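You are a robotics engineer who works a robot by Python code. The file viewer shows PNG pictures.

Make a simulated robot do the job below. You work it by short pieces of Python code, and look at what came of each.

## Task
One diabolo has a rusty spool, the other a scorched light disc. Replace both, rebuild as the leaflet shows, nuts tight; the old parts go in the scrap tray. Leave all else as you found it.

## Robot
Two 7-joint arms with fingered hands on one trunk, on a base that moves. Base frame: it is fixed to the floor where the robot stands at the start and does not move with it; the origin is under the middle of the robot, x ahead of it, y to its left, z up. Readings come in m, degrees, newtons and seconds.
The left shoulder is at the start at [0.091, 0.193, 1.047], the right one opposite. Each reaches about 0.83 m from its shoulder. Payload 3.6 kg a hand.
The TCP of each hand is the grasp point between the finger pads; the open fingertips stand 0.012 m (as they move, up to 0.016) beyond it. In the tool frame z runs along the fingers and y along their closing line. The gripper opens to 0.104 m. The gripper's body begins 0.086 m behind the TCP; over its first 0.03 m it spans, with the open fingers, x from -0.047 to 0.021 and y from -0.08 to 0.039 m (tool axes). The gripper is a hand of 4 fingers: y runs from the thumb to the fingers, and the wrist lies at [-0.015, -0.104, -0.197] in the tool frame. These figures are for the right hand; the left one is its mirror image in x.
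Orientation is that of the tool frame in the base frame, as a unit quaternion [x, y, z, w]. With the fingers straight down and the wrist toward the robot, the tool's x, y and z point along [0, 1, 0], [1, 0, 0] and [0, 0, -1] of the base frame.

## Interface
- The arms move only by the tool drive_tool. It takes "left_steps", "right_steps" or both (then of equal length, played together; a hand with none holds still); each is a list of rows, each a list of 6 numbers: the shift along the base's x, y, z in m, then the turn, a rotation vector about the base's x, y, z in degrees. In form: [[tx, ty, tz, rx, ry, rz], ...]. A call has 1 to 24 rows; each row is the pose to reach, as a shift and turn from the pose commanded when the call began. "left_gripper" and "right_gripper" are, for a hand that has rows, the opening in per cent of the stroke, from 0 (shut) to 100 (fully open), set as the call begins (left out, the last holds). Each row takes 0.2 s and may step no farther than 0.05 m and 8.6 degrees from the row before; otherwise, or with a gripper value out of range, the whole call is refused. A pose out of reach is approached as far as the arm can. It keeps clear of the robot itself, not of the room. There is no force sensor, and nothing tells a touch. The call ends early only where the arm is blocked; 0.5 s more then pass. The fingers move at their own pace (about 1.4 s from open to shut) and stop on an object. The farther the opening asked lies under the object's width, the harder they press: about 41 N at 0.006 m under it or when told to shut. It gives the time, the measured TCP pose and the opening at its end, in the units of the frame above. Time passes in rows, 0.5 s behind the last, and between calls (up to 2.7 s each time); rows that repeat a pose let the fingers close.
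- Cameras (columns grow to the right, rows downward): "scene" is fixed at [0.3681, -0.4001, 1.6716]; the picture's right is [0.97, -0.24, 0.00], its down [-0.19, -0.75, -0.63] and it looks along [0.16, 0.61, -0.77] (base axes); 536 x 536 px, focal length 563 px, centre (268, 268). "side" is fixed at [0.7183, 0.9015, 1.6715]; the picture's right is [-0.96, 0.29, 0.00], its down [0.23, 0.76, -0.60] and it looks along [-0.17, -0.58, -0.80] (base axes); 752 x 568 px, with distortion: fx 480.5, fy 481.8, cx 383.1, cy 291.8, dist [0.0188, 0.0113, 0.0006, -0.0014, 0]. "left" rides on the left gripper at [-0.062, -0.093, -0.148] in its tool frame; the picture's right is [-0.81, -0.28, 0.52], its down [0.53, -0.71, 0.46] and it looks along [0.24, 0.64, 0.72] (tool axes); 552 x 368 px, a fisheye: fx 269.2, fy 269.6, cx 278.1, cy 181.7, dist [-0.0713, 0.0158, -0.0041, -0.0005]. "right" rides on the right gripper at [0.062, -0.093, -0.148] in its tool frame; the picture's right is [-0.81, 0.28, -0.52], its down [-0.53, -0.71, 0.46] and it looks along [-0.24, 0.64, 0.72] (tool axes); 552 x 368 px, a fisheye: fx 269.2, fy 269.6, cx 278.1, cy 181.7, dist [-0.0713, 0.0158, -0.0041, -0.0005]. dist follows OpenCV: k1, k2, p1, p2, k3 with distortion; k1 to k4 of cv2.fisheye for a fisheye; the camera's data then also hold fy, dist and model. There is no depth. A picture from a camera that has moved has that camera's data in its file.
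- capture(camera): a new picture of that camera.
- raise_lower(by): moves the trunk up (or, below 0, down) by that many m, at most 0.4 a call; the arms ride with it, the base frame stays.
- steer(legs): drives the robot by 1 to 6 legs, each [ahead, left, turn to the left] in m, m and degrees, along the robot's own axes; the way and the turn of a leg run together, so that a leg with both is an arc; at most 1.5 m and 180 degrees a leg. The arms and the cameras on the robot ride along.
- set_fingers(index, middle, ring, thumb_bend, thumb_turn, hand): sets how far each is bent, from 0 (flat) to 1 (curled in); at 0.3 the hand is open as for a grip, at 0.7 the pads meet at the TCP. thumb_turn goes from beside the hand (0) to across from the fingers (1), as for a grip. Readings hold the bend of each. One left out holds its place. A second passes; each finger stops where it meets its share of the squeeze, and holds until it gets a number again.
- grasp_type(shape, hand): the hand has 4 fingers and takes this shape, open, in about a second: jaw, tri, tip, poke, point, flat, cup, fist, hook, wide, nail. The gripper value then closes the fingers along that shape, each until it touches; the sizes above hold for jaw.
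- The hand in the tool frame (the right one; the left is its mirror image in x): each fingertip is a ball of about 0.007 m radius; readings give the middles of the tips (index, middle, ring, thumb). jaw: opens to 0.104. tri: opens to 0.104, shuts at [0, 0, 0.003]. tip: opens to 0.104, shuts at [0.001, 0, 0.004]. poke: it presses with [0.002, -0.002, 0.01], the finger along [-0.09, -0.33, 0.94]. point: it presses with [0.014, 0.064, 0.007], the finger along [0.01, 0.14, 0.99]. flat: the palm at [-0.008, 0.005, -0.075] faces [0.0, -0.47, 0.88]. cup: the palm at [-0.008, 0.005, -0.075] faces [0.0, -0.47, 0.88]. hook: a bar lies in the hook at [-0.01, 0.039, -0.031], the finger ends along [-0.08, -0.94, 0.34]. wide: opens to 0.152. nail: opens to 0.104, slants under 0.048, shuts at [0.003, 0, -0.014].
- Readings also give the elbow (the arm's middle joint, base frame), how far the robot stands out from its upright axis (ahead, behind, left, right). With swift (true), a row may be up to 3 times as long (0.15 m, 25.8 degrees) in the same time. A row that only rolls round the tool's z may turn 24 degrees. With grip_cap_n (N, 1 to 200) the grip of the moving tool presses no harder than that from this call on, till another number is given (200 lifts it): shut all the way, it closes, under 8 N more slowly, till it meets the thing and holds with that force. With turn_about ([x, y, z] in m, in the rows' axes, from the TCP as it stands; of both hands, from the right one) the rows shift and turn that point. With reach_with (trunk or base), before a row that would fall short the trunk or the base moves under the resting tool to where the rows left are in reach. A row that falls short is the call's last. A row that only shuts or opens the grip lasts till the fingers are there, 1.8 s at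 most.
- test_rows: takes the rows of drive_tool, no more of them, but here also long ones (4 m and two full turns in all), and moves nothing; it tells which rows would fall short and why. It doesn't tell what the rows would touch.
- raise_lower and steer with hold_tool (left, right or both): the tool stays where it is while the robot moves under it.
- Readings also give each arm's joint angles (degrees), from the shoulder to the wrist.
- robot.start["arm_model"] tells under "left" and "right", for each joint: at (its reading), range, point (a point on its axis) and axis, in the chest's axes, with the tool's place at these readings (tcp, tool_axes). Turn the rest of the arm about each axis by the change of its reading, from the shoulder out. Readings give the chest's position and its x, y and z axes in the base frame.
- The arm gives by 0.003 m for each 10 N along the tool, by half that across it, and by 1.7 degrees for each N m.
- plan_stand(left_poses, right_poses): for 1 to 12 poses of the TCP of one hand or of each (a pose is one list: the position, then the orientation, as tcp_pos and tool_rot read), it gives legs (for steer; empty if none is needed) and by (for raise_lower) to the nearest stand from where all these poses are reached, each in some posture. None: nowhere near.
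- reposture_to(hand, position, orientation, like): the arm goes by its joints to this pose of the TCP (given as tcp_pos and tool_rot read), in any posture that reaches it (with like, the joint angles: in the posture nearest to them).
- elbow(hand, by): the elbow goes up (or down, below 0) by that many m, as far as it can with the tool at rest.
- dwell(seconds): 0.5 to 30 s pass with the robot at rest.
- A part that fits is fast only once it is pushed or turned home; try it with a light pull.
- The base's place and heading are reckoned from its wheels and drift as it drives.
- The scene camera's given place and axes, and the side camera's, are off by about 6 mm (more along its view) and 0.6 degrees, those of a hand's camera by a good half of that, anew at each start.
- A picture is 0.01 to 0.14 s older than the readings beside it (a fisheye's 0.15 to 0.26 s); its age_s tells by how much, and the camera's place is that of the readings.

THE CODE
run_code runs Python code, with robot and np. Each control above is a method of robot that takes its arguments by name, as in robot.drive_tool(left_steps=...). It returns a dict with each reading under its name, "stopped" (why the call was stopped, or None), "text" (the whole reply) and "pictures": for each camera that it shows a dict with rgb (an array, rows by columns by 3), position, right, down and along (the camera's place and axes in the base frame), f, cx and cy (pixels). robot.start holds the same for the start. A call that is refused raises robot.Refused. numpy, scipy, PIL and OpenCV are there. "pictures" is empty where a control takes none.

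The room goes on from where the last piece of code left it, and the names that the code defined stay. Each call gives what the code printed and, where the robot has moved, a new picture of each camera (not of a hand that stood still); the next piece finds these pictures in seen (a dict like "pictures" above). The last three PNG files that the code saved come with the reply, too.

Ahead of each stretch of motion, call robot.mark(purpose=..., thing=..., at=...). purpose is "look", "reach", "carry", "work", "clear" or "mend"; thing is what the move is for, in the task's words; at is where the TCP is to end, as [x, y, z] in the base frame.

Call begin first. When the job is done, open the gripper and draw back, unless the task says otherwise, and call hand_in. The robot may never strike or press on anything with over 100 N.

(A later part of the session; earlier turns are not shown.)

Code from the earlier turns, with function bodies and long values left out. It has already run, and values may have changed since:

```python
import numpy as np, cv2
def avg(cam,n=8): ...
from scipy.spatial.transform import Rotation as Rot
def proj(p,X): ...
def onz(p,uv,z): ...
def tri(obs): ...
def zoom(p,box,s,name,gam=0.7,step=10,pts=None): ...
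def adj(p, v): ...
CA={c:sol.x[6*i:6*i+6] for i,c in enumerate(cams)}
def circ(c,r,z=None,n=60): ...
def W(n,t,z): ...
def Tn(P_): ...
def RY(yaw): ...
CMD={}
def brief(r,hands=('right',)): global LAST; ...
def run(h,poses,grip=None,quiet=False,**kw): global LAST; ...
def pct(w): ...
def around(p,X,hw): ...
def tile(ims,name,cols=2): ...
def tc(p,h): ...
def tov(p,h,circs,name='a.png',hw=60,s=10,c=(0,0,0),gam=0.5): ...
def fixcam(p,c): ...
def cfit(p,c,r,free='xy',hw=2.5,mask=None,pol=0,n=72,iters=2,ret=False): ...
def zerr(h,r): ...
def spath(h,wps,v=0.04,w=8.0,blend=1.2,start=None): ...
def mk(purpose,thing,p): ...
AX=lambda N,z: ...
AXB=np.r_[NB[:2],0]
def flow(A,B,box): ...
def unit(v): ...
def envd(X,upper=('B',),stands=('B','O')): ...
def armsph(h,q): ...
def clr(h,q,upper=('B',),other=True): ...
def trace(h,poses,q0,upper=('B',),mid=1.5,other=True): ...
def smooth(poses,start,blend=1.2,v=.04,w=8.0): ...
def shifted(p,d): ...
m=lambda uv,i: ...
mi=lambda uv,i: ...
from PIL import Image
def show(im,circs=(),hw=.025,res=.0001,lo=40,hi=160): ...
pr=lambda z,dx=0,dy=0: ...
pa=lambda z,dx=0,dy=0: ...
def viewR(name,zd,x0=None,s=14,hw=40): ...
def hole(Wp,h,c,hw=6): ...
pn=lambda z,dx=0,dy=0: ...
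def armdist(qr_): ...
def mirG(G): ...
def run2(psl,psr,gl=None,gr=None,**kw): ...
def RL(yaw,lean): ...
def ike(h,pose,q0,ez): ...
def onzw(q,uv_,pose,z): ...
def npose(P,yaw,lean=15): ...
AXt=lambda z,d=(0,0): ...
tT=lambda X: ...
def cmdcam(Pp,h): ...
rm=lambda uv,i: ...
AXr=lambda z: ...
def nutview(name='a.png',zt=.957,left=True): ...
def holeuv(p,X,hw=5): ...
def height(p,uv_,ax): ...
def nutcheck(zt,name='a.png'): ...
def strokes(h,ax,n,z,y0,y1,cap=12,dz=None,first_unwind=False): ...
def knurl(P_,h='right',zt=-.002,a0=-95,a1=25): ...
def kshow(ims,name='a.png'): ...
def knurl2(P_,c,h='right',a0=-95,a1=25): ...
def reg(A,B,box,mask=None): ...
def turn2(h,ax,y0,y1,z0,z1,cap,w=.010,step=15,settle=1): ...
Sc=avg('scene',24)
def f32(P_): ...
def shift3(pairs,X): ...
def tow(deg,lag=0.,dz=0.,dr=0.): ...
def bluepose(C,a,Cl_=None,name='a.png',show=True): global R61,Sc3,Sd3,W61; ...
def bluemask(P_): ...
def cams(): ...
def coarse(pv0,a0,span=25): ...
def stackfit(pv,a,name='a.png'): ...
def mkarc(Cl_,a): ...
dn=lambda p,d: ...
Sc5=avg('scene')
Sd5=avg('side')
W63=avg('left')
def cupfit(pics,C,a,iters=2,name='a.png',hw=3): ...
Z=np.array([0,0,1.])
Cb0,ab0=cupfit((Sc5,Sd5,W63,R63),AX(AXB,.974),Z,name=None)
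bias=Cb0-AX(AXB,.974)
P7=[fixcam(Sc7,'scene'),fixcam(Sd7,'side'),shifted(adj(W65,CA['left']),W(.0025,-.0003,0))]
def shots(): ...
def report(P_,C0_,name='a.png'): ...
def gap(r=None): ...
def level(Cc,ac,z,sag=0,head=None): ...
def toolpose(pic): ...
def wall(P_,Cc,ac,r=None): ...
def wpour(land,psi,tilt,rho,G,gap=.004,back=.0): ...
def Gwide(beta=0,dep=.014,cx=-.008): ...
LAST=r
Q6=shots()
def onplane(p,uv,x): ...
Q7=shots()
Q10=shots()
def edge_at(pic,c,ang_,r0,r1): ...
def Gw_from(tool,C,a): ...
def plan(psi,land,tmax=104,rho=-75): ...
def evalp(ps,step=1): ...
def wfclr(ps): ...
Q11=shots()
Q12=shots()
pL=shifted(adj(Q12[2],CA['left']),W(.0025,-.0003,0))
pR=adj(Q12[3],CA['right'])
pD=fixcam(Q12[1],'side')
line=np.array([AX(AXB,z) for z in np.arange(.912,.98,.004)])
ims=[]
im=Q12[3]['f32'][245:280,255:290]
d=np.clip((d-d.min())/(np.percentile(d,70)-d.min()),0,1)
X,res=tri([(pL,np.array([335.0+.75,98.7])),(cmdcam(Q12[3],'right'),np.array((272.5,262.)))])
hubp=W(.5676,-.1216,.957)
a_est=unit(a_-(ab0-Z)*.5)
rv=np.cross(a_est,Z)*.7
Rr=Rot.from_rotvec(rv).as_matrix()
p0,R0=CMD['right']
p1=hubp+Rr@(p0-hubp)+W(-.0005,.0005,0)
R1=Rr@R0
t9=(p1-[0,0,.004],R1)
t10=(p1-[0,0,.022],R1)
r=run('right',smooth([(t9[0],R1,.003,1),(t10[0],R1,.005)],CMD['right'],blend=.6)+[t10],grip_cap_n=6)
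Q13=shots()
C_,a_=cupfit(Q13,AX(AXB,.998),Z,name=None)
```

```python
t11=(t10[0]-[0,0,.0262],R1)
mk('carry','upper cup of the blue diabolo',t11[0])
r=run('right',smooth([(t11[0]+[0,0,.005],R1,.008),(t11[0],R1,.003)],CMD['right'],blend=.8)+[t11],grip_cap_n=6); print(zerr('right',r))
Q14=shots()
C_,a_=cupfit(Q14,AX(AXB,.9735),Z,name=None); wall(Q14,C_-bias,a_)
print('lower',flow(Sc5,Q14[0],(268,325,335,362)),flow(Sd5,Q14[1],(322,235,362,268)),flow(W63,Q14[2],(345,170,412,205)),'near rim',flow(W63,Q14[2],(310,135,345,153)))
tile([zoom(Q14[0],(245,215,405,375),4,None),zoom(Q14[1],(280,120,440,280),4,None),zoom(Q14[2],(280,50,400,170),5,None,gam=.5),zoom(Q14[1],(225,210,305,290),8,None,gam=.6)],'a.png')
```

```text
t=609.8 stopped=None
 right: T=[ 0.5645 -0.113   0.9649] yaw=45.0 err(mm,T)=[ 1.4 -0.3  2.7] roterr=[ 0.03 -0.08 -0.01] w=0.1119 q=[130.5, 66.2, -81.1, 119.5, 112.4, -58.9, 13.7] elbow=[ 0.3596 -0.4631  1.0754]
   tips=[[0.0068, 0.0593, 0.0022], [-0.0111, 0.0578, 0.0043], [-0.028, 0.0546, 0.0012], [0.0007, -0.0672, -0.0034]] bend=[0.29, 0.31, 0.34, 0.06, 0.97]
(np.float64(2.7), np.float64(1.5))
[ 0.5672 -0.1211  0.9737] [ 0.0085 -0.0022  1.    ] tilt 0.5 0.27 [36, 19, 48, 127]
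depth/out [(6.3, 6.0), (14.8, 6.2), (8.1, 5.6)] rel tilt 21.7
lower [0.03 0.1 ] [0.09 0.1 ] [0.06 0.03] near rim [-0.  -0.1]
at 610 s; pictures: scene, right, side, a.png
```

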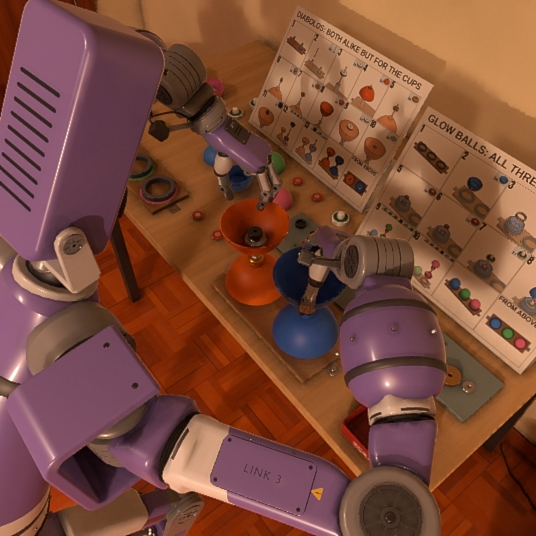

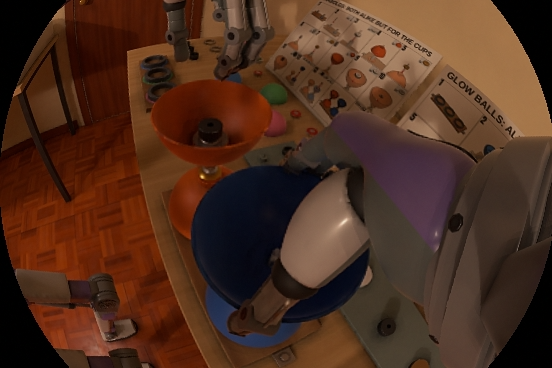

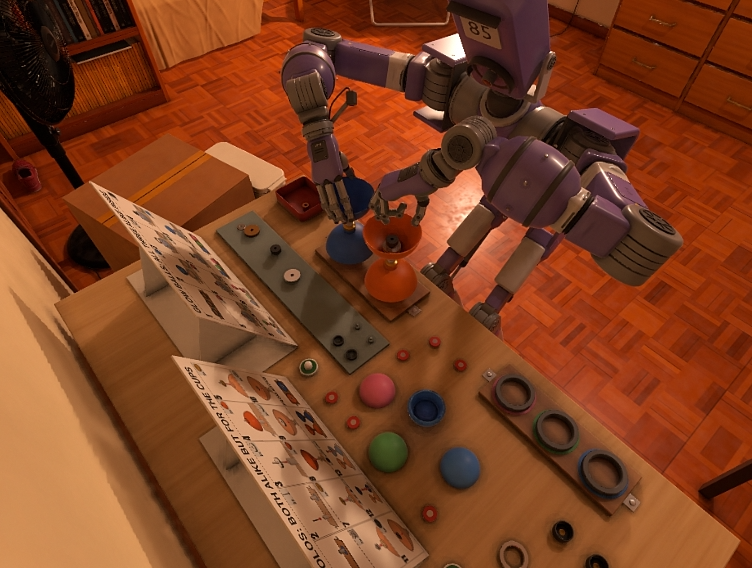

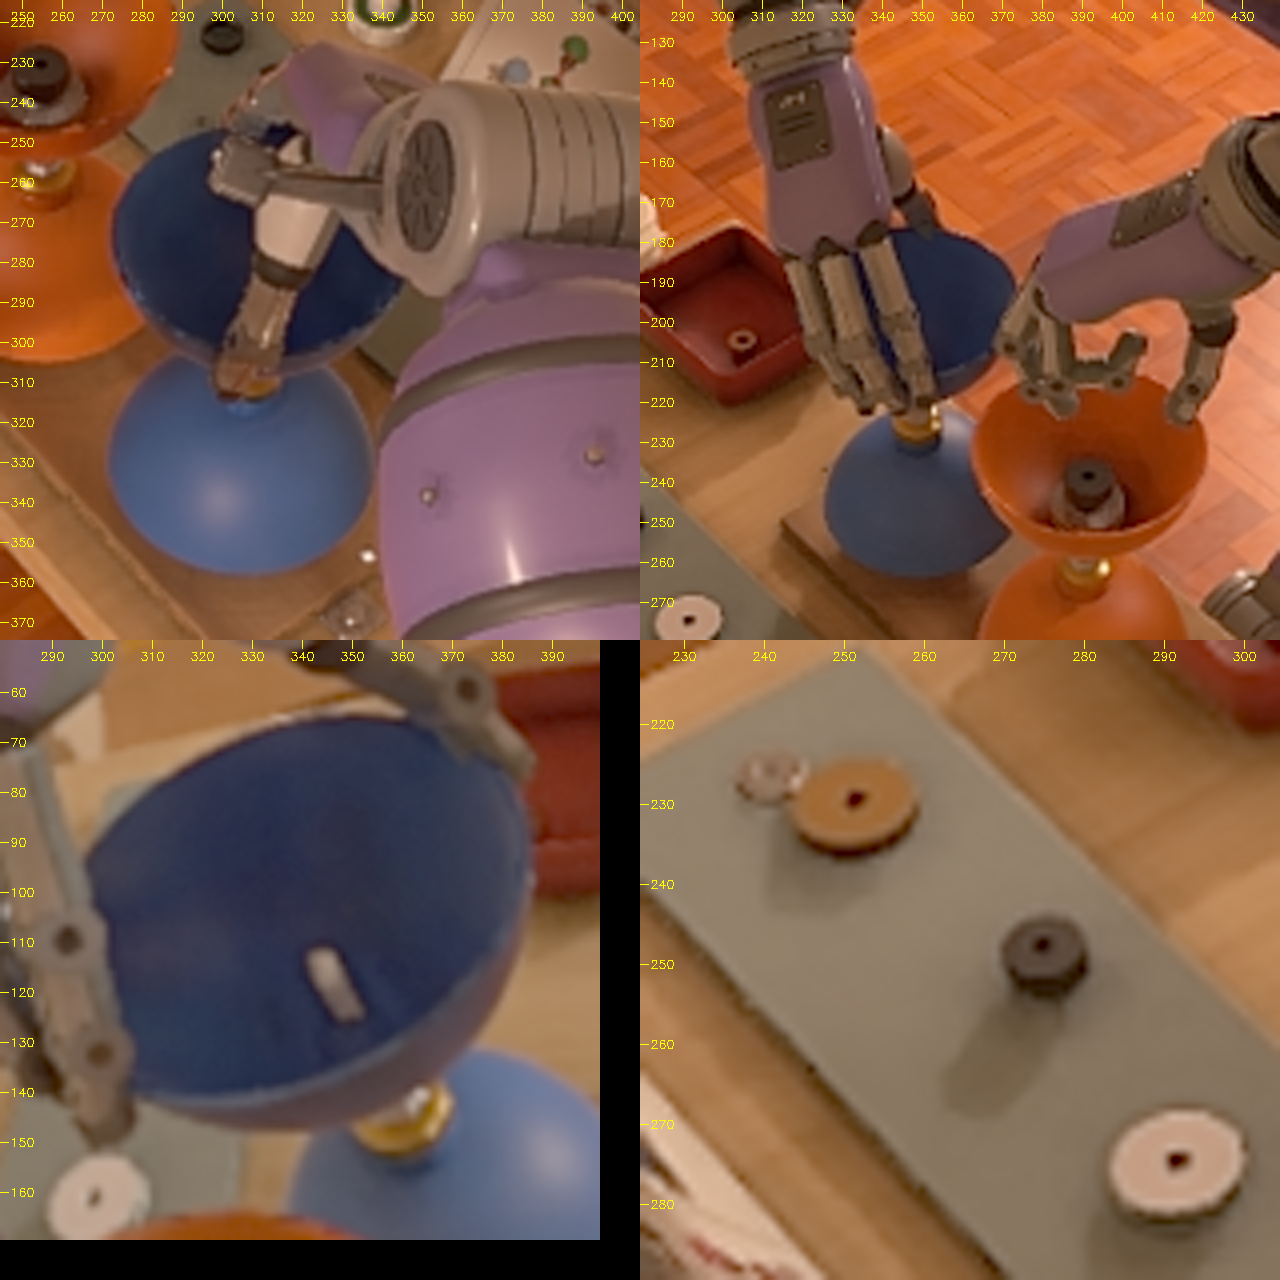

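```python
pS=fixcam(Q14[0],'scene'); pD=fixcam(Q14[1],'side')
tile([zoom(Q14[0],(430,355,490,405),10,None,gam=.6),zoom(Q14[1],(228,212,268,245),15,None,gam=.6)],'a.png')
```

```text
at 610 s; pictures: a.png
```

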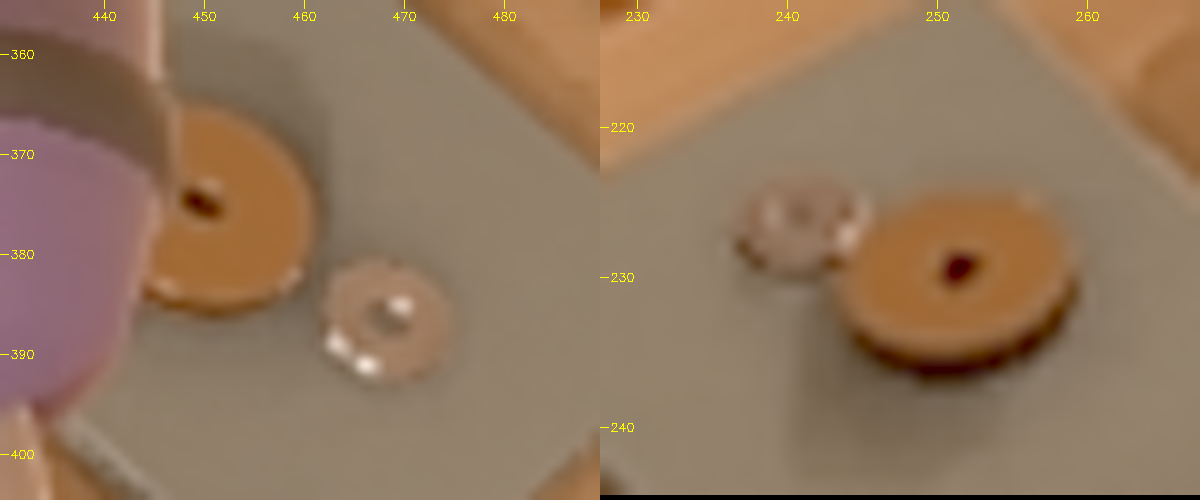

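```python
XD,res=tri([(pS,np.array([449.9,374.4])),(pD,np.array([251.5,229.1]))]); print(Tn(XD),res)
XW,res=tri([(pS,np.array([468.3,386.4])),(pD,np.array([241.0,226.2]))]); print(Tn(XW),res)
XD=(onz(pS,np.array([449.9,374.4]),.796)+onz(pD,np.array([251.5,229.1]),.796))/2; XW=(onz(pS,np.array([468.3,386.4]),.7886)+onz(pD,np.array([241.0,226.2]),.7886))/2; print(Tn(XD),Tn(XW))
p0,R0=CMD['right']; yw=20
above=(AX(XD,.84),RY(yw))
ps=[(p0,R0)]+smooth([(p0+[0,0,.045],R0,.015),(W(.65,-.25,.99),RY(yw+10),.04),(above[0],above[1],.04)],CMD['right'],blend=1.3)+[above]
print(len(ps),trace('right',ps,LAST['right_joint angles'],upper=('O',))[1:4])
cl=[]
for p_ in ps[2:]:
    F=p_[0]+np.r_[[[x,.083,-.014] for x in (.006,-.011,-.028)],[[0,-.083,-.015]]]@p_[1].T; e=envd(F,('O','B')); cl.append((round(float(e['B'].min())-.008,3),round(float(e['leaf'].min())-.008,3)))
print(cl)
```

```text
[ 0.7097 -0.3406  0.7978] [array([-0.4,  0. ]), array([-0.2, -0.1])]
[ 0.7212 -0.3741  0.7903] [array([-0.3, -0. ]), array([-0.2, -0. ])]
[ 0.7101 -0.3412  0.796 ] [ 0.7215 -0.3747  0.7886]
15 (np.float64(0.0), 24, {'table': 0.055, 'B': 0.022, 'O': 0.051, 'leaf': 0.071, 'tray': 0.093, 'balls': 0.339, 'arm': 0.095})
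[(0.02, 0.209), (0.032, 0.214), (0.04, 0.207), (0.044, 0.186), (0.057, 0.163), (0.084, 0.142), (0.109, 0.12), (0.126, 0.098), (0.15, 0.076), (0.179, 0.054), (0.189, 0.034), (0.193, 0.025), (0.193, 0.025)]
at 610 s; pictures: none, as the robot has not moved
```

```python
mk('clear','upper cup of the blue diabolo',ps[4][0])
r=run('right',ps[:5],grip=94,grip_cap_n=6,quiet=True)
mk('reach','scorched light disc',above[0])
r=run('right',ps[5:],grip=60,grip_cap_n=5,quiet=True)
r=robot.grasp_type(shape='nail',hand='right'); LAST=r; brief(r,('right',))
Q15=shots()
print('cup',flow(Sc5,Q15[0],(268,245,300,305)),flow(Sd5,Q15[1],(345,172,368,222)),flow(W63,Q15[2],(290,110,345,153)))
q=tc(Q15[3],'right'); pt,Rt=CMD['right']; cD=Rt.T@(XD-pt); cW=Rt.T@(XW-pt)
xd,e,n_=cfit(q,cD,.0192,'xy',hw=5); xw,e2,n2=cfit(q,cW,.0112,'xy',hw=5); print(cD,xd,e,n_,'\n',cW,xw,e2,n2)
tov(Q15[3],'right',[circ(xd[:3],.0192),circ(xw[:3],.0112),circ(xd[:3],.003)],name='a.png',hw=70,s=6,c=xd[:3])
```

```text
t=615.9 stopped=None
 right: T=[ 0.7091 -0.343   0.8405] yaw=20.1 err(mm,T)=[-1.  -1.8  0.5] roterr=[0.01 0.16 0.12] w=0.1019 q=[122.6, 70.6, -90.8, 93.3, 87.3, -50.4, 3.0] elbow=[ 0.3407 -0.4732  1.0541]
   tips=[[0.0003, 0.0556, 0.0032], [-0.0086, -0.0035, -0.0461], [-0.025, -0.007, -0.052], [-0.0002, -0.0592, 0.002]] bend=[0.31, 0.92, 0.93, 0.33, 0.98]
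cup [0.14 0.11] [-0.63 -0.21] [ 1.43 -1.19]
[0.    0.    0.044] [0.0022 0.0011 0.044  0.0192] 0.187 71 
 [-0.0355 -0.0007  0.0514] [-0.0339  0.0008  0.0514  0.0112] 0.267 48
at 616 s; pictures: scene, right, side, a.png
```

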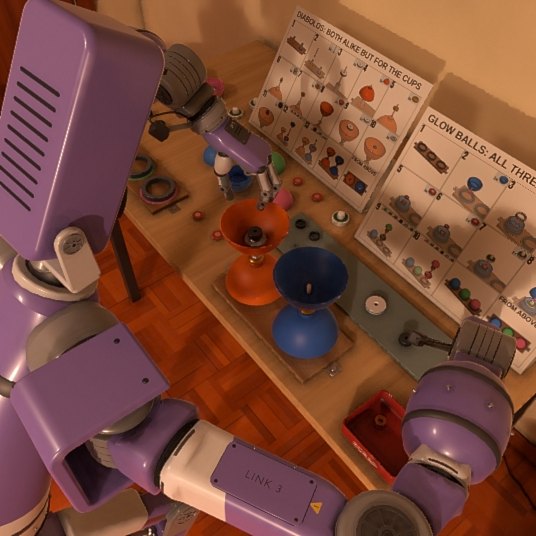

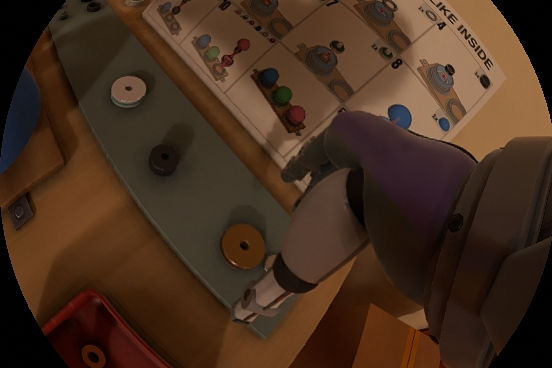

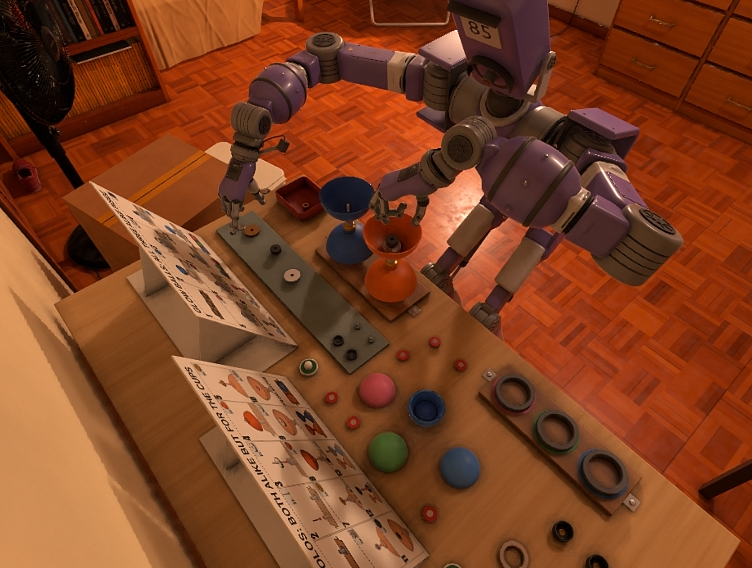

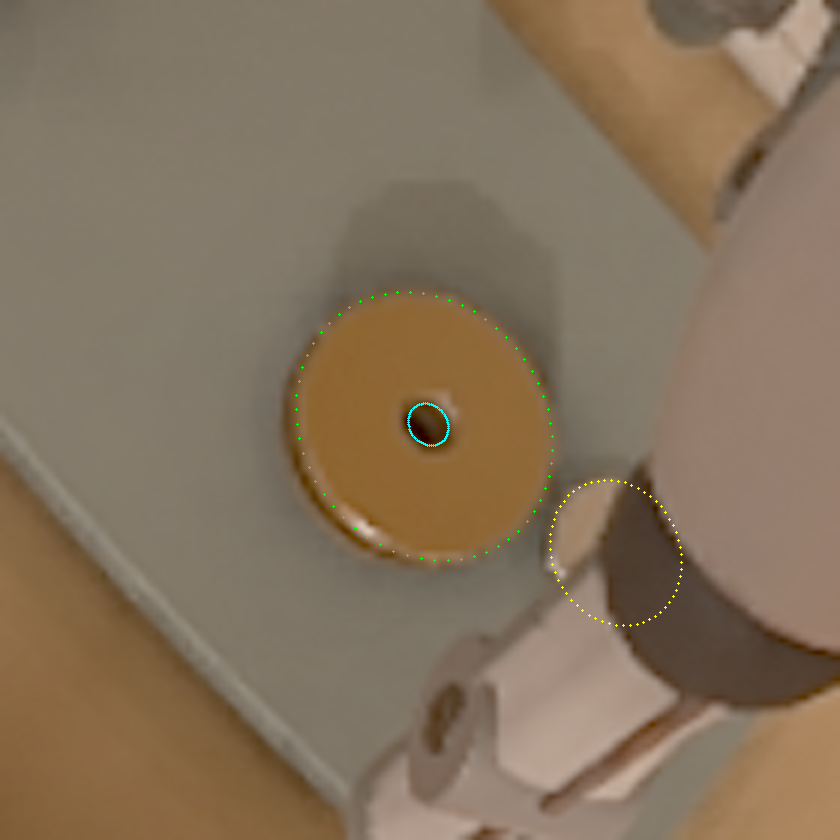

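```python
XD=pt+Rt@xd[:3]; XW=pt+Rt@xw[:3]
def over(X,c,z,yaw): return (np.r_[X[:2],z]-RY(yaw)@np.r_[c,0],RY(yaw))
a1=over(XD,(.0015,0),.796,yw)
mk('reach','scorched light disc',a1[0]-[0,0,.015])
r=run('right',smooth([(a1[0],a1[1],.011)],CMD['right'],blend=1.0)+[a1,a1],grip=pct(.046),grip_cap_n=5)
Rp=avg('right'); q=tc(Rp,'right'); pt,Rt=CMD['right']
xd,e,n_=cfit(q,Rt.T@(XD-pt),.0192,'xy',hw=4); print(xd,e,n_)
tp=np.array(r['right_fingertips'])
tov(Rp,'right',[circ(xd[:3],.0192),circ(xd[:3],.003),tp[[0,3]]],name='a.png',hw=70,s=6,c=xd[:3])
```

```text
t=617.6 stopped=None
 right: T=[ 0.7103 -0.3395  0.7974] yaw=20.1 err(mm,T)=[-0.5  0.6  1.4] roterr=[0.01 0.16 0.12] w=0.0458 q=[117.2, 69.4, -91.8, 92.0, 84.9, -44.4, 3.5] elbow=[ 0.3427 -0.4718  1.0405]
   tips=[[0.0008, 0.0297, -0.0145], [-0.009, -0.0043, -0.047], [-0.0257, -0.0074, -0.0554], [0.0004, -0.0306, -0.015]] bend=[0.61, 0.93, 0.95, 0.4, 1.0]
[ 0.     -0.001   0.      0.0192] 0.117 51
at 618 s; pictures: scene, right, side, a.png
```

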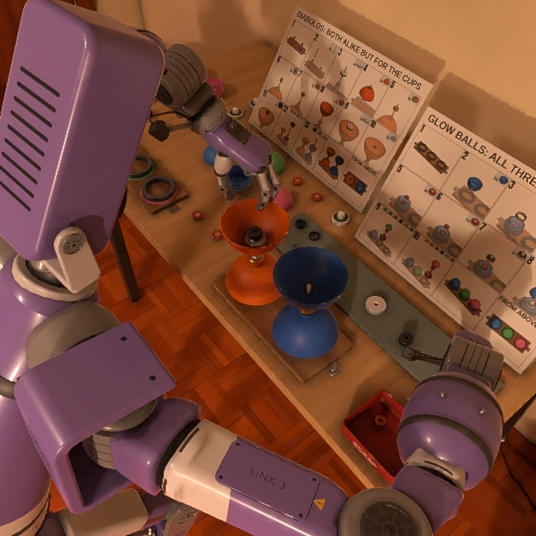

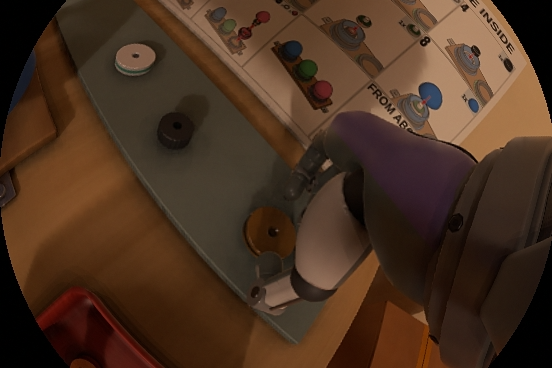

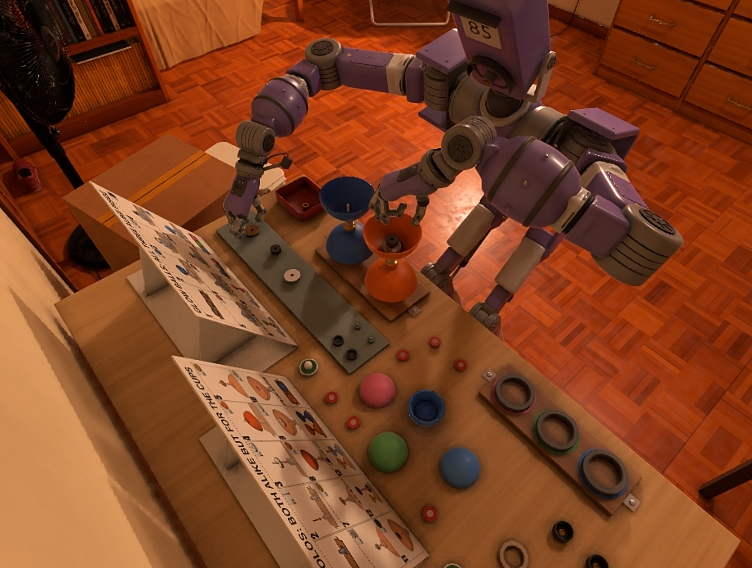

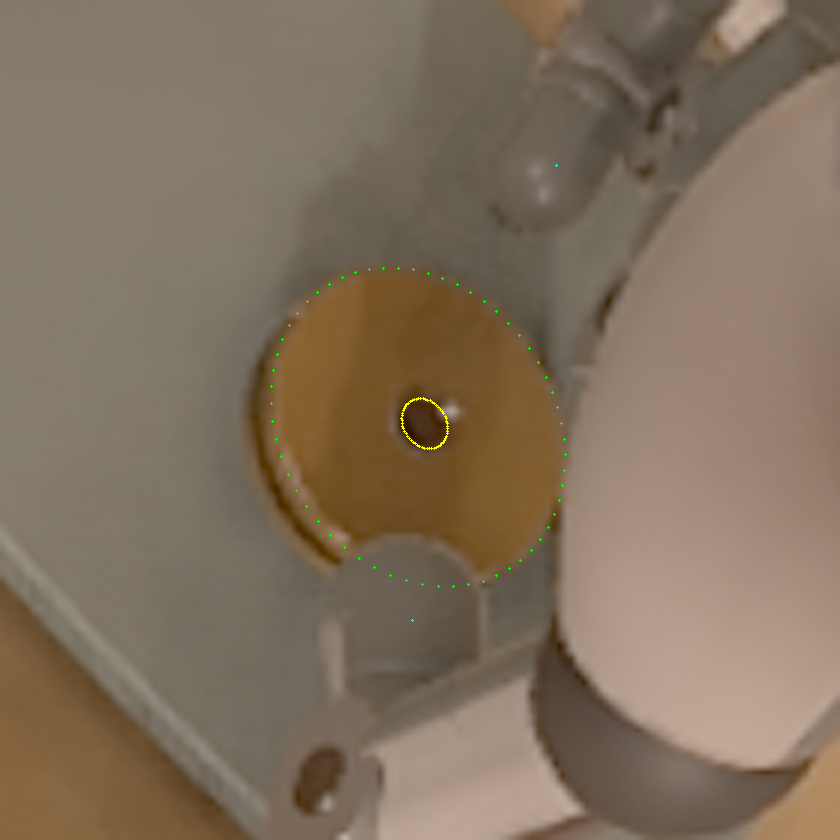

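```python
b1=(a1[0]-[0,0,.015],a1[1])
mk('reach','scorched light disc',b1[0])
r=run('right',smooth([(b1[0],b1[1],.006)],CMD['right'],blend=.6)+[b1],grip_cap_n=5,quiet=True); print(zerr('right',r))
r=run('right',[b1],grip=pct(.026),grip_cap_n=5)
mk('carry','scorched light disc',b1[0]+[0,0,.04])
r=run('right',[(b1[0]+[0,0,z],b1[1]) for z in (.004,.012,.020,.030,.040,.045)],grip_cap_n=5)
Q16=shots()
tile([zoom(Q16[3],(225,160,345,320),5,None,gam=.55),zoom(Q16[1],(215,180,285,250),9,None,gam=.6)],'a.png')
```

```text
(np.float64(0.0), np.float64(1.2))
t=619.8 stopped=None
 right: T=[ 0.7115 -0.3403  0.781 ] yaw=20.1 err(mm,T)=[ 0.7 -0.1  0. ] roterr=[0.01 0.16 0.12] w=0.0327 q=[119.1, 68.9, -96.3, 91.6, 85.2, -41.5, 3.8] elbow=[ 0.3479 -0.4727  1.0391]
   tips=[[0.0019, 0.0229, -0.0139], [-0.0087, -0.0042, -0.0513], [-0.0251, -0.0077, -0.0591], [0.0021, -0.025, -0.0157]] bend=[0.7, 0.95, 0.97, 0.48, 1.0]
t=621.4 stopped=None
 right: T=[ 0.7114 -0.3409  0.8276] yaw=20.1 err(mm,T)=[ 0.5 -0.7  1.6] roterr=[0.01 0.16 0.12] w=0.0314 q=[122.9, 69.9, -93.0, 92.9, 87.0, -48.3, 3.5] elbow=[ 0.3448 -0.4734  1.0501]
   tips=[[0.0025, 0.0234, -0.013], [-0.009, -0.0024, -0.057], [-0.0242, -0.0048, -0.0642], [0.0021, -0.025, -0.0157]] bend=[0.7, 1.0, 1.0, 0.5, 1.0]
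at 621 s; pictures: scene, right, side, a.png
```

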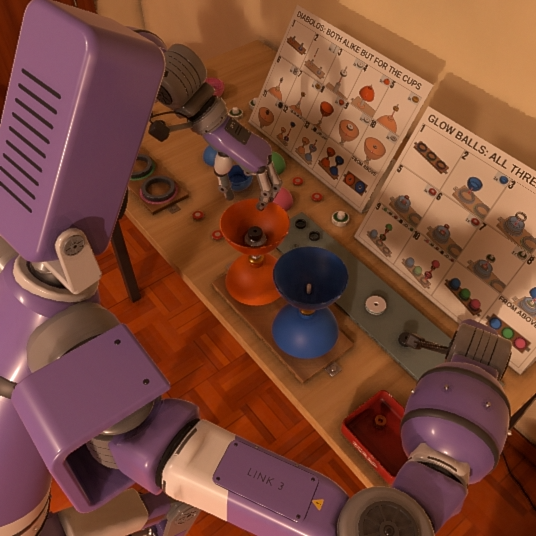

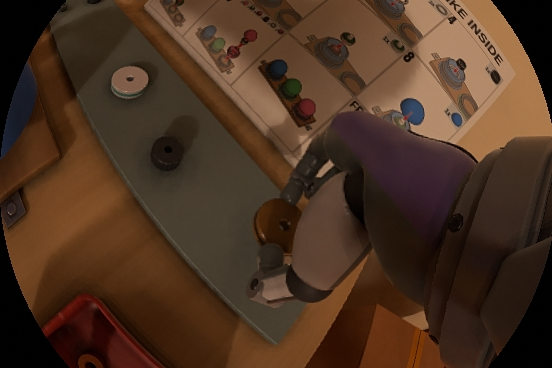

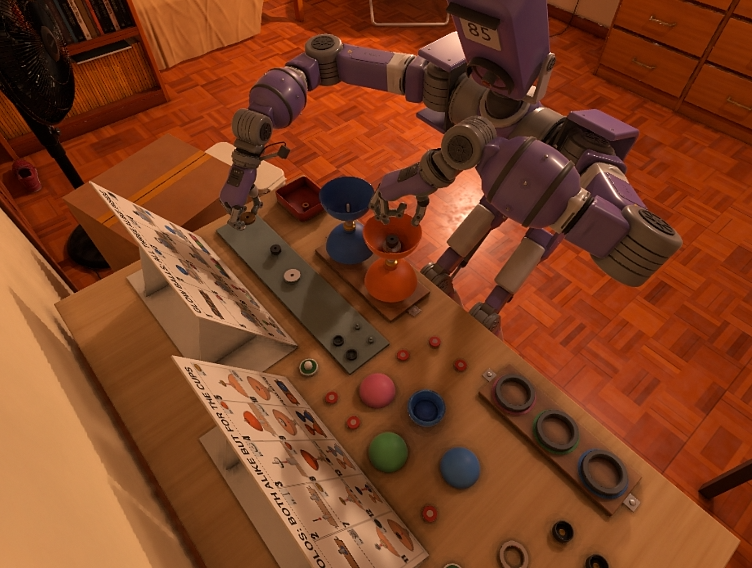

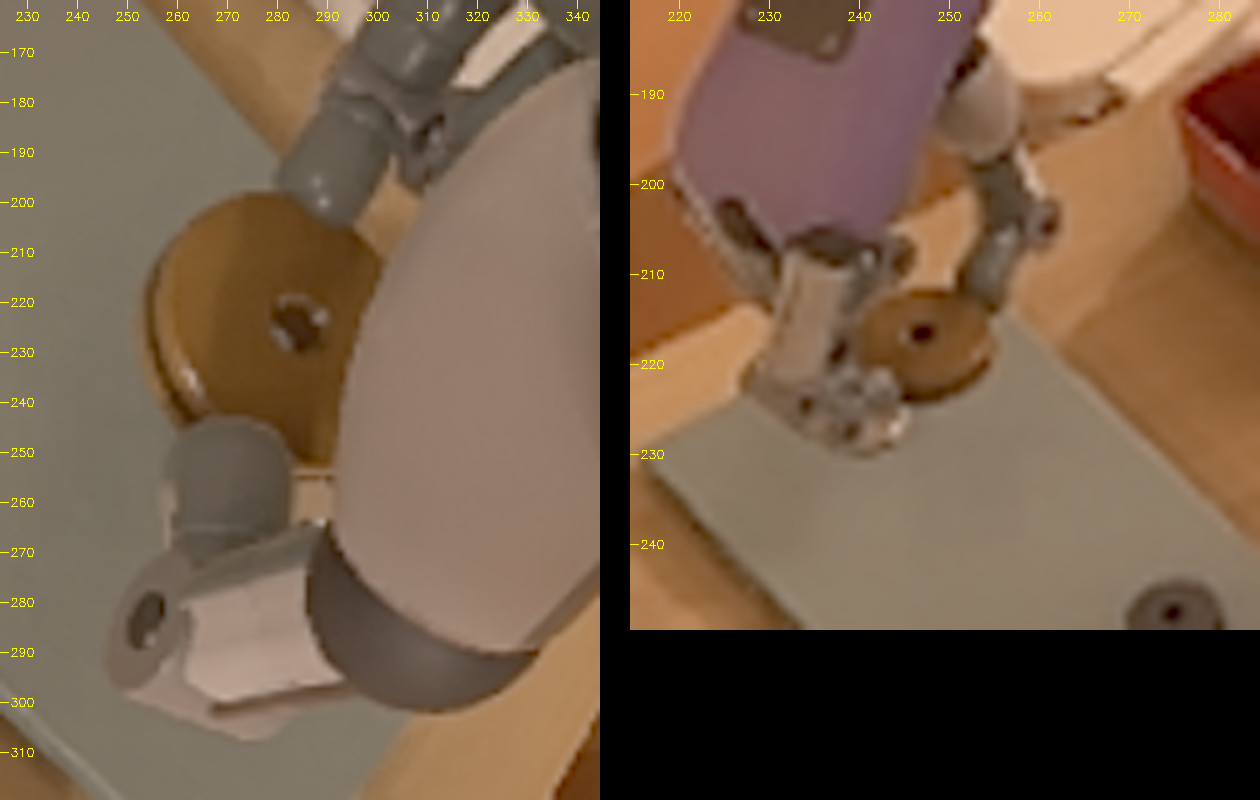

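```python
pt,Rt=CMD['right']; pD=fixcam(Q16[1],'side'); qR=cmdcam(Q16[3],'right'); pS=fixcam(Q16[0],'scene')
X,res=tri([(pD,np.array([260.5,204.5])),(qR,np.array([254,283.5]))]); print('tIP',np.round(Rt.T@(X-pt),4),res)
X,res=tri([(pD,np.array([247,216.5])),(qR,np.array([284.3,224]))]); print('disc',np.round(Rt.T@(X-pt),4),res)
for nm,uv,x in (('iPIP',(234,224.5),.011),('iDIP',(239,227.3),.011),('iback',(227,221.5),.002)): print(nm,onplane(pD,uv,x))
T0=[W(.497,-.406,.812),W(.591,-.406,.812),W(.591,-.291,.812),W(.497,-.291,.812)]
E=np.concatenate([np.linspace(T0[i],T0[(i+1)%4],20) for i in range(4)])
p0S=fixcam(Sc,'scene')
tile([zoom(Q15[0],(335,380,435,490),6,None,gam=.55,pts=proj(pS,np.r_[E,[W(.554,-.329,.80)]])),zoom(Q16[1],(268,168,338,230),9,None,gam=.55,pts=proj(pD,np.r_[E,[W(.554,-.329,.80)]]))],'a.png')
```

```text
tIP [ 0.0071 -0.0469 -0.0197] [array([0.3, 0.1]), array([ 1.4, -0. ])]
disc [-0.0001 -0.0005 -0.0153] [array([0.1, 0.1]), array([0.5, 0. ])]
iPIP [ 0.011   0.0532 -0.041 ]
iDIP [ 0.011   0.0421 -0.0219]
iback [ 0.002   0.0621 -0.0541]
at 621 s; pictures: a.png
```

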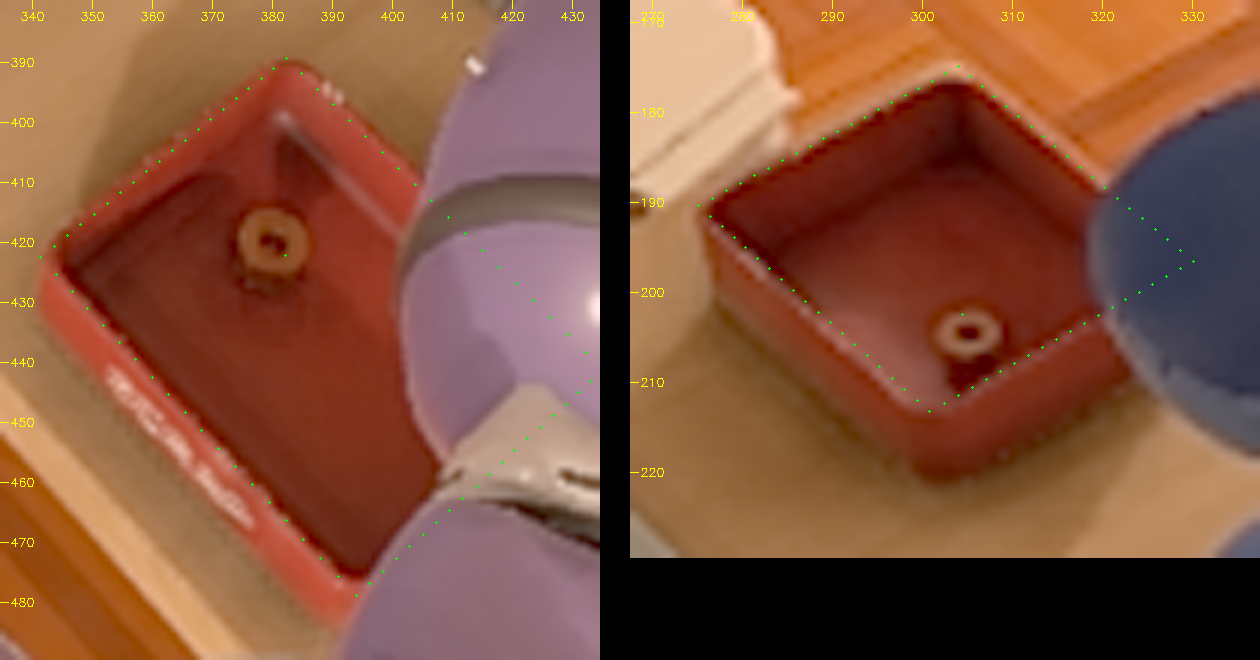

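```python
dst=W(.539,-.364,.8075)
ps=spath('right',[(W(.56,-.362,.83),yw),(dst+[0,0,.012],yw,.02),(dst,yw,.008)],v=.04,blend=1.1)+[(dst,RY(yw))]
print(len(ps),trace('right',ps,LAST['right_joint angles'],upper=('O','B'))[1:4])
mk('carry','scorched light disc',dst)
r=run('right',ps,grip_cap_n=5); print(zerr('right',r))
Rp=avg('right'); q=tc(Rp,'right'); print(hole(Rp,'right',np.array([0,-.0005,-.0153])))
Image.fromarray(zoom(Rp,(150,100,400,368),3,None,gam=.5)).save('a.png')
```

```text
9 (np.float64(0.0), 19, {'table': 0.022, 'B': 0.111, 'O': 0.255, 'leaf': 0.082, 'tray': -0.004, 'balls': 0.474, 'arm': 0.305})
t=623.3 stopped=None
 right: T=[ 0.5367 -0.3662  0.8071] yaw=20.1 err(mm,T)=[-2.3 -2.2 -0.4] roterr=[0.01 0.32 0.12] w=0.0311 q=[118.2, 101.9, -94.5, 125.1, 82.0, -43.4, 4.5] elbow=[ 0.1712 -0.5012  1.0579]
   tips=[[0.0025, 0.0234, -0.013], [-0.009, -0.0024, -0.057], [-0.0242, -0.0048, -0.0642], [0.0025, -0.0248, -0.0145]] bend=[0.7, 1.0, 1.0, 0.49, 1.0]
(np.float64(-0.4), np.float64(-1.6))
[284.7224 225.587 ]
at 623 s; pictures: scene, right, side, a.png
```

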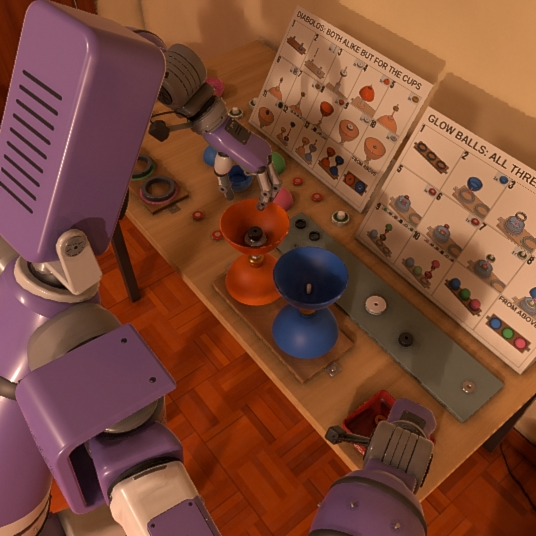

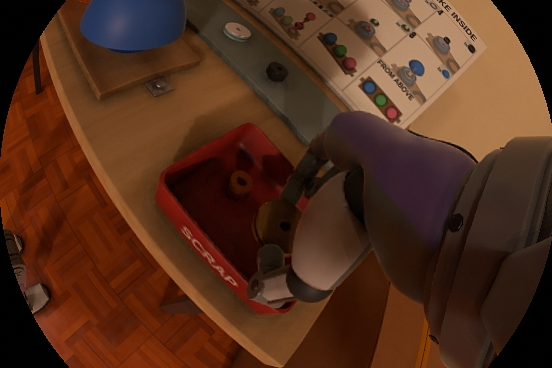

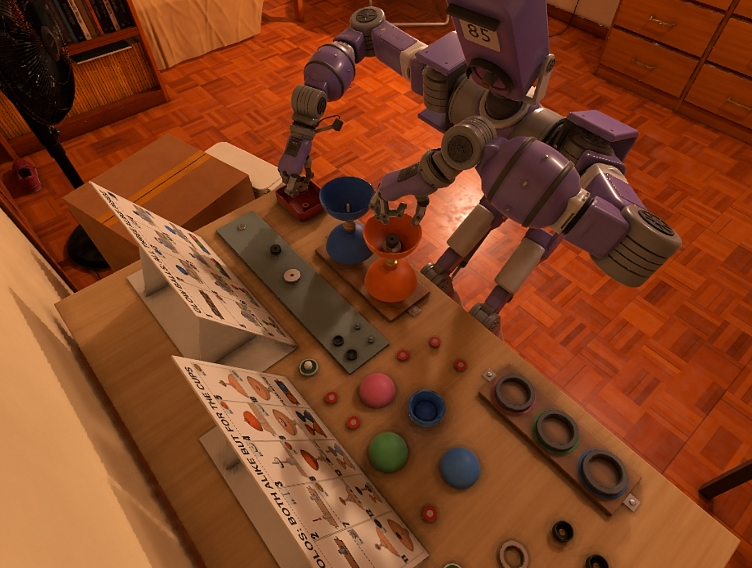

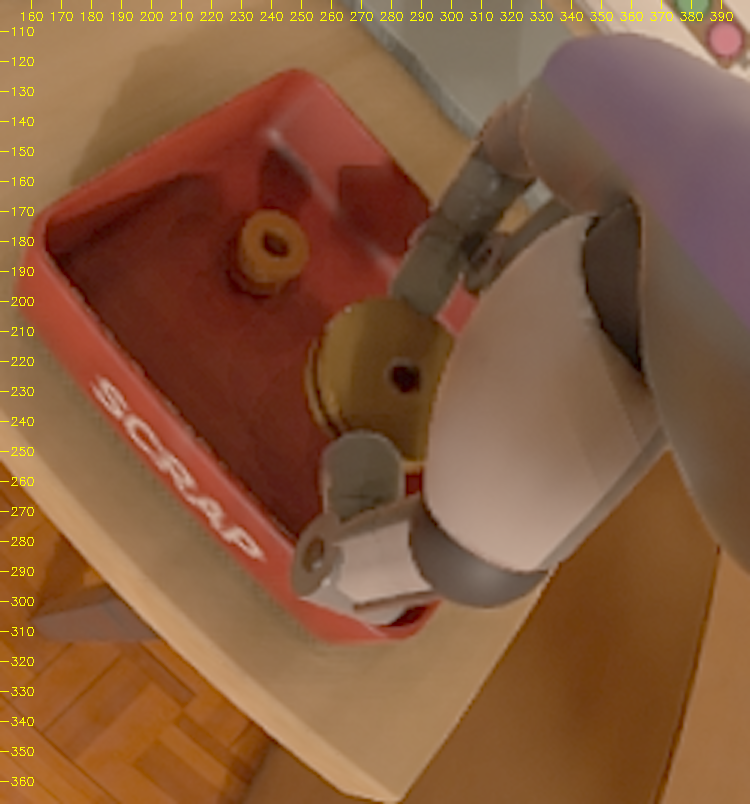

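```python
RING=W(.748,.055,.7945); ND=W(.719,-.1535,.796)
qq=np.array(LAST['right_joint angles'])
for y_ in (20,35,50,65,80,95):
    ps=spath('right',[(AX(XW,.83),y_),(AX(XW,.781),y_),(AX(XW,.83),y_),(AX(ND,.83),y_),(AX(ND,.781),y_),(AX(ND,.82),y_)],v=.06)
    q1,em,mg,wo,_=trace('right',ps,qq,upper=('O','B'))
    ps2=spath('right',[(AX(RING,.82),y_),(AX(RING,.789),y_)],start=ps[-1],v=.06); q2,em2,mg2,wo2,_=trace('right',ps2,q1,upper=('O','B'))
    ps3=spath('right',[(AX(RING,.84),y_),(W(.70,-.03,1.0),y_),(AX(AXB,1.0),y_),(AX(AXB,.942),y_)],start=ps2[-1],v=.06); q3,em3,mg3,wo3,_=trace('right',ps3,q2,upper=('O',))
    f=lambda w:{k:v for k,v in w.items() if v<.05 and k not in('table',)}
    print(y_,em,mg,f(wo),'| ring',em2,mg2,f(wo2),'| axle',em3,mg3,f(wo3))
```

```text
20 0.0 23 {'B': -0.02, 'tray': -0.0} | ring 0.0 39 {'B': -0.053, 'O': -0.023, 'leaf': 0.035, 'arm': 0.015} | axle 0.0 7 {'B': -0.0, 'O': -0.012, 'arm': -0.025}
35 0.0 24 {'B': -0.02, 'tray': -0.0} | ring 0.0 41 {'B': -0.052, 'O': -0.018, 'leaf': 0.034, 'arm': 0.034} | axle 0.0 11 {'B': 0.005, 'O': -0.006, 'arm': -0.023}
50 0.0 24 {'B': -0.006, 'tray': -0.001} | ring 0.0 41 {'B': -0.051, 'O': -0.007, 'leaf': 0.042} | axle 0.0 15 {'B': 0.005, 'O': -0.007, 'arm': 0.002}
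65 0.0 22 {'B': 0.022, 'tray': -0.002} | ring 0.0 39 {'B': -0.051, 'O': 0.011, 'leaf': 0.046} | axle 0.0 21 {'B': 0.005, 'O': 0.006, 'arm': 0.03}
80 0.0 22 {'tray': -0.002} | ring 0.0 35 {'B': -0.049, 'O': 0.034} | axle 0.0 27 {'B': 0.005, 'O': 0.031}
95 0.006 3 {'tray': -0.003} | ring 0.0 27 {'B': -0.039, 'O': 0.036, 'leaf': 0.04} | axle 0.0 25 {'B': 0.005, 'O': 0.033, 'leaf': 0.047, 'arm': 0.043}
at 623 s; pictures: none, as the robot has not moved
```

```python
for y_ in (50,80,100,115,130):
    o=[]
    for ez in (1.05,1.1,1.15,1.2):
        q2,e,mg=ike('right',(AX(RING,.789),RY(y_)),np.array([130,40,-90,80,100,-60,-40.]),ez); c=clr('right',q2,('O','B'))
        o.append((round(float(armsph('right',q2)[2][2]),2),round(float(e),3),round(mg),round(c['B'],3),round(c['O'],3),round(c['leaf'],3)))
    print(y_,o)
NUT=W(.7025,-.244,.803)
ims=[]
for q in (Q15[3],Q16[3],Rp):
    p=adj(q,CA['right']); ims.append(zoom(q,around(p,NUT,24),9,None,gam=.45,step=0))
p=fixcam(Q16[1],'side'); ims.append(zoom(Q16[1],around(p,NUT,12),18,None,gam=.5,step=0))
tile(ims,'a.png')
```

```text
50 [(1.05, 0.0, 40, -0.033, 0.002, 0.084), (1.1, 0.0, 25, -0.018, 0.002, 0.084), (1.15, 0.0, 3, -0.003, 0.002, 0.084), (1.16, 0.0, 0, -0.001, 0.002, 0.084)]
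80 [(1.05, 0.0, 34, -0.021, 0.039, 0.057), (1.1, 0.0, 0, -0.004, 0.039, 0.057), (1.1, 0.0, 0, -0.004, 0.038, 0.057), (1.1, 0.0, 0, -0.004, 0.038, 0.058)]
100 [(1.05, 0.0, 5, -0.011, 0.037, 0.032), (1.05, 0.0, 0, -0.01, 0.037, 0.032), (1.06, 0.001, 0, -0.009, 0.038, 0.033), (1.06, 0.001, 0, -0.009, 0.038, 0.033)]
115 [(1.02, 0.011, 9, -0.019, 0.011, 0.024), (1.02, 0.011, 8, -0.016, 0.012, 0.024), (1.02, 0.011, 4, -0.017, 0.013, 0.024), (1.02, 0.011, 0, -0.016, 0.014, 0.024)]
130 [(1.02, 0.027, 9, -0.017, 0.007, 0.027), (1.02, 0.027, 9, -0.016, 0.007, 0.027), (1.02, 0.027, 9, -0.017, 0.007, 0.027), (1.02, 0.027, 9, -0.017, 0.007, 0.027)]
at 623 s; pictures: a.png
```

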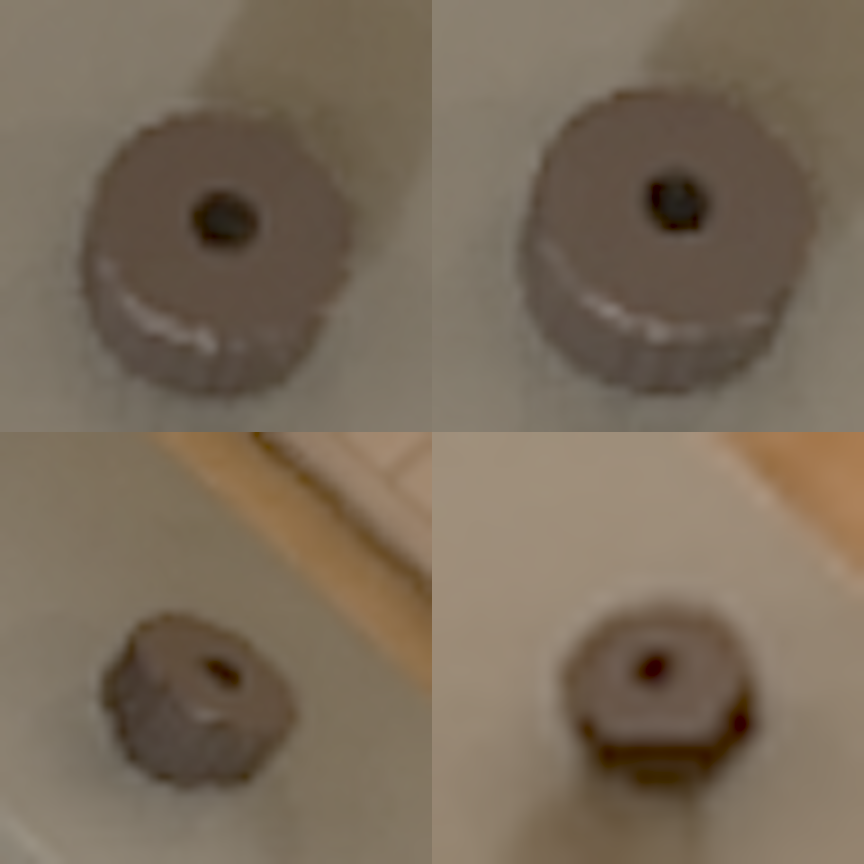

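```python
mk('clear','scorched light disc',dst+[0,0,.02])
r=run('right',[tuple(CMD['right'])],grip=pct(.046),grip_cap_n=5,quiet=True)
YW=78; a2=over(XW,(.001,0),.797,YW)
ps=spath('right',[(dst+[0,0,.02],yw,.015),(a2[0]+[0,0,.025],YW),(a2[0],YW,.012)],v=.035,blend=1.2)+[a2,a2]
print(len(ps),trace('right',ps,LAST['right_joint angles'],upper=('O','B'))[1:4])
mk('reach','washer',a2[0]-[0,0,.016])
r=run('right',ps,grip=pct(.033),grip_cap_n=5); print(zerr('right',r))
Q17=shots(); q=tc(Q17[3],'right'); pt,Rt=CMD['right']; cW=Rt.T@(XW-pt); tp=np.array(r['right_fingertips'])
xw,e2,n2=cfit(q,cW,.0112,'xy',hw=5); print(cW,xw,e2,n2)
tov(Q17[3],'right',[circ(xw[:3],.0112),circ(xw[:3],.0035),tp[[0,3]]],name='a.png',hw=50,s=8,c=xw[:3])
Image.fromarray(zoom(Q17[1],(268,168,338,230),9,None,gam=.55)).save('b.png')
```

```text
14 (np.float64(0.0), 19, {'table': 0.012, 'B': 0.159, 'O': 0.29, 'leaf': 0.055, 'tray': 0.003, 'balls': 0.478, 'arm': 0.321})
t=627.7 stopped=None
 right: T=[ 0.7239 -0.372   0.798 ] yaw=77.9 err(mm,T)=[0.5 0.9 1. ] roterr=[ 0.11 -0.04 -0.08] w=0.0327 q=[116.7, 47.1, -87.1, 37.7, 126.4, -83.7, -92.0] elbow=[ 0.4413 -0.4021  1.0269]
   tips=[[0.0023, 0.0238, -0.0144], [-0.0083, -0.0037, -0.0475], [-0.0253, -0.0067, -0.0553], [0.0019, -0.024, -0.015]] bend=[0.69, 0.93, 0.95, 0.5, 1.0]
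(np.float64(1.0), np.float64(1.1))
[ 0.001  -0.      0.0084] [ 0.003  -0.0033  0.0084  0.0112] 0.162 56
at 628 s; pictures: scene, right, side, a.png, b.png
```

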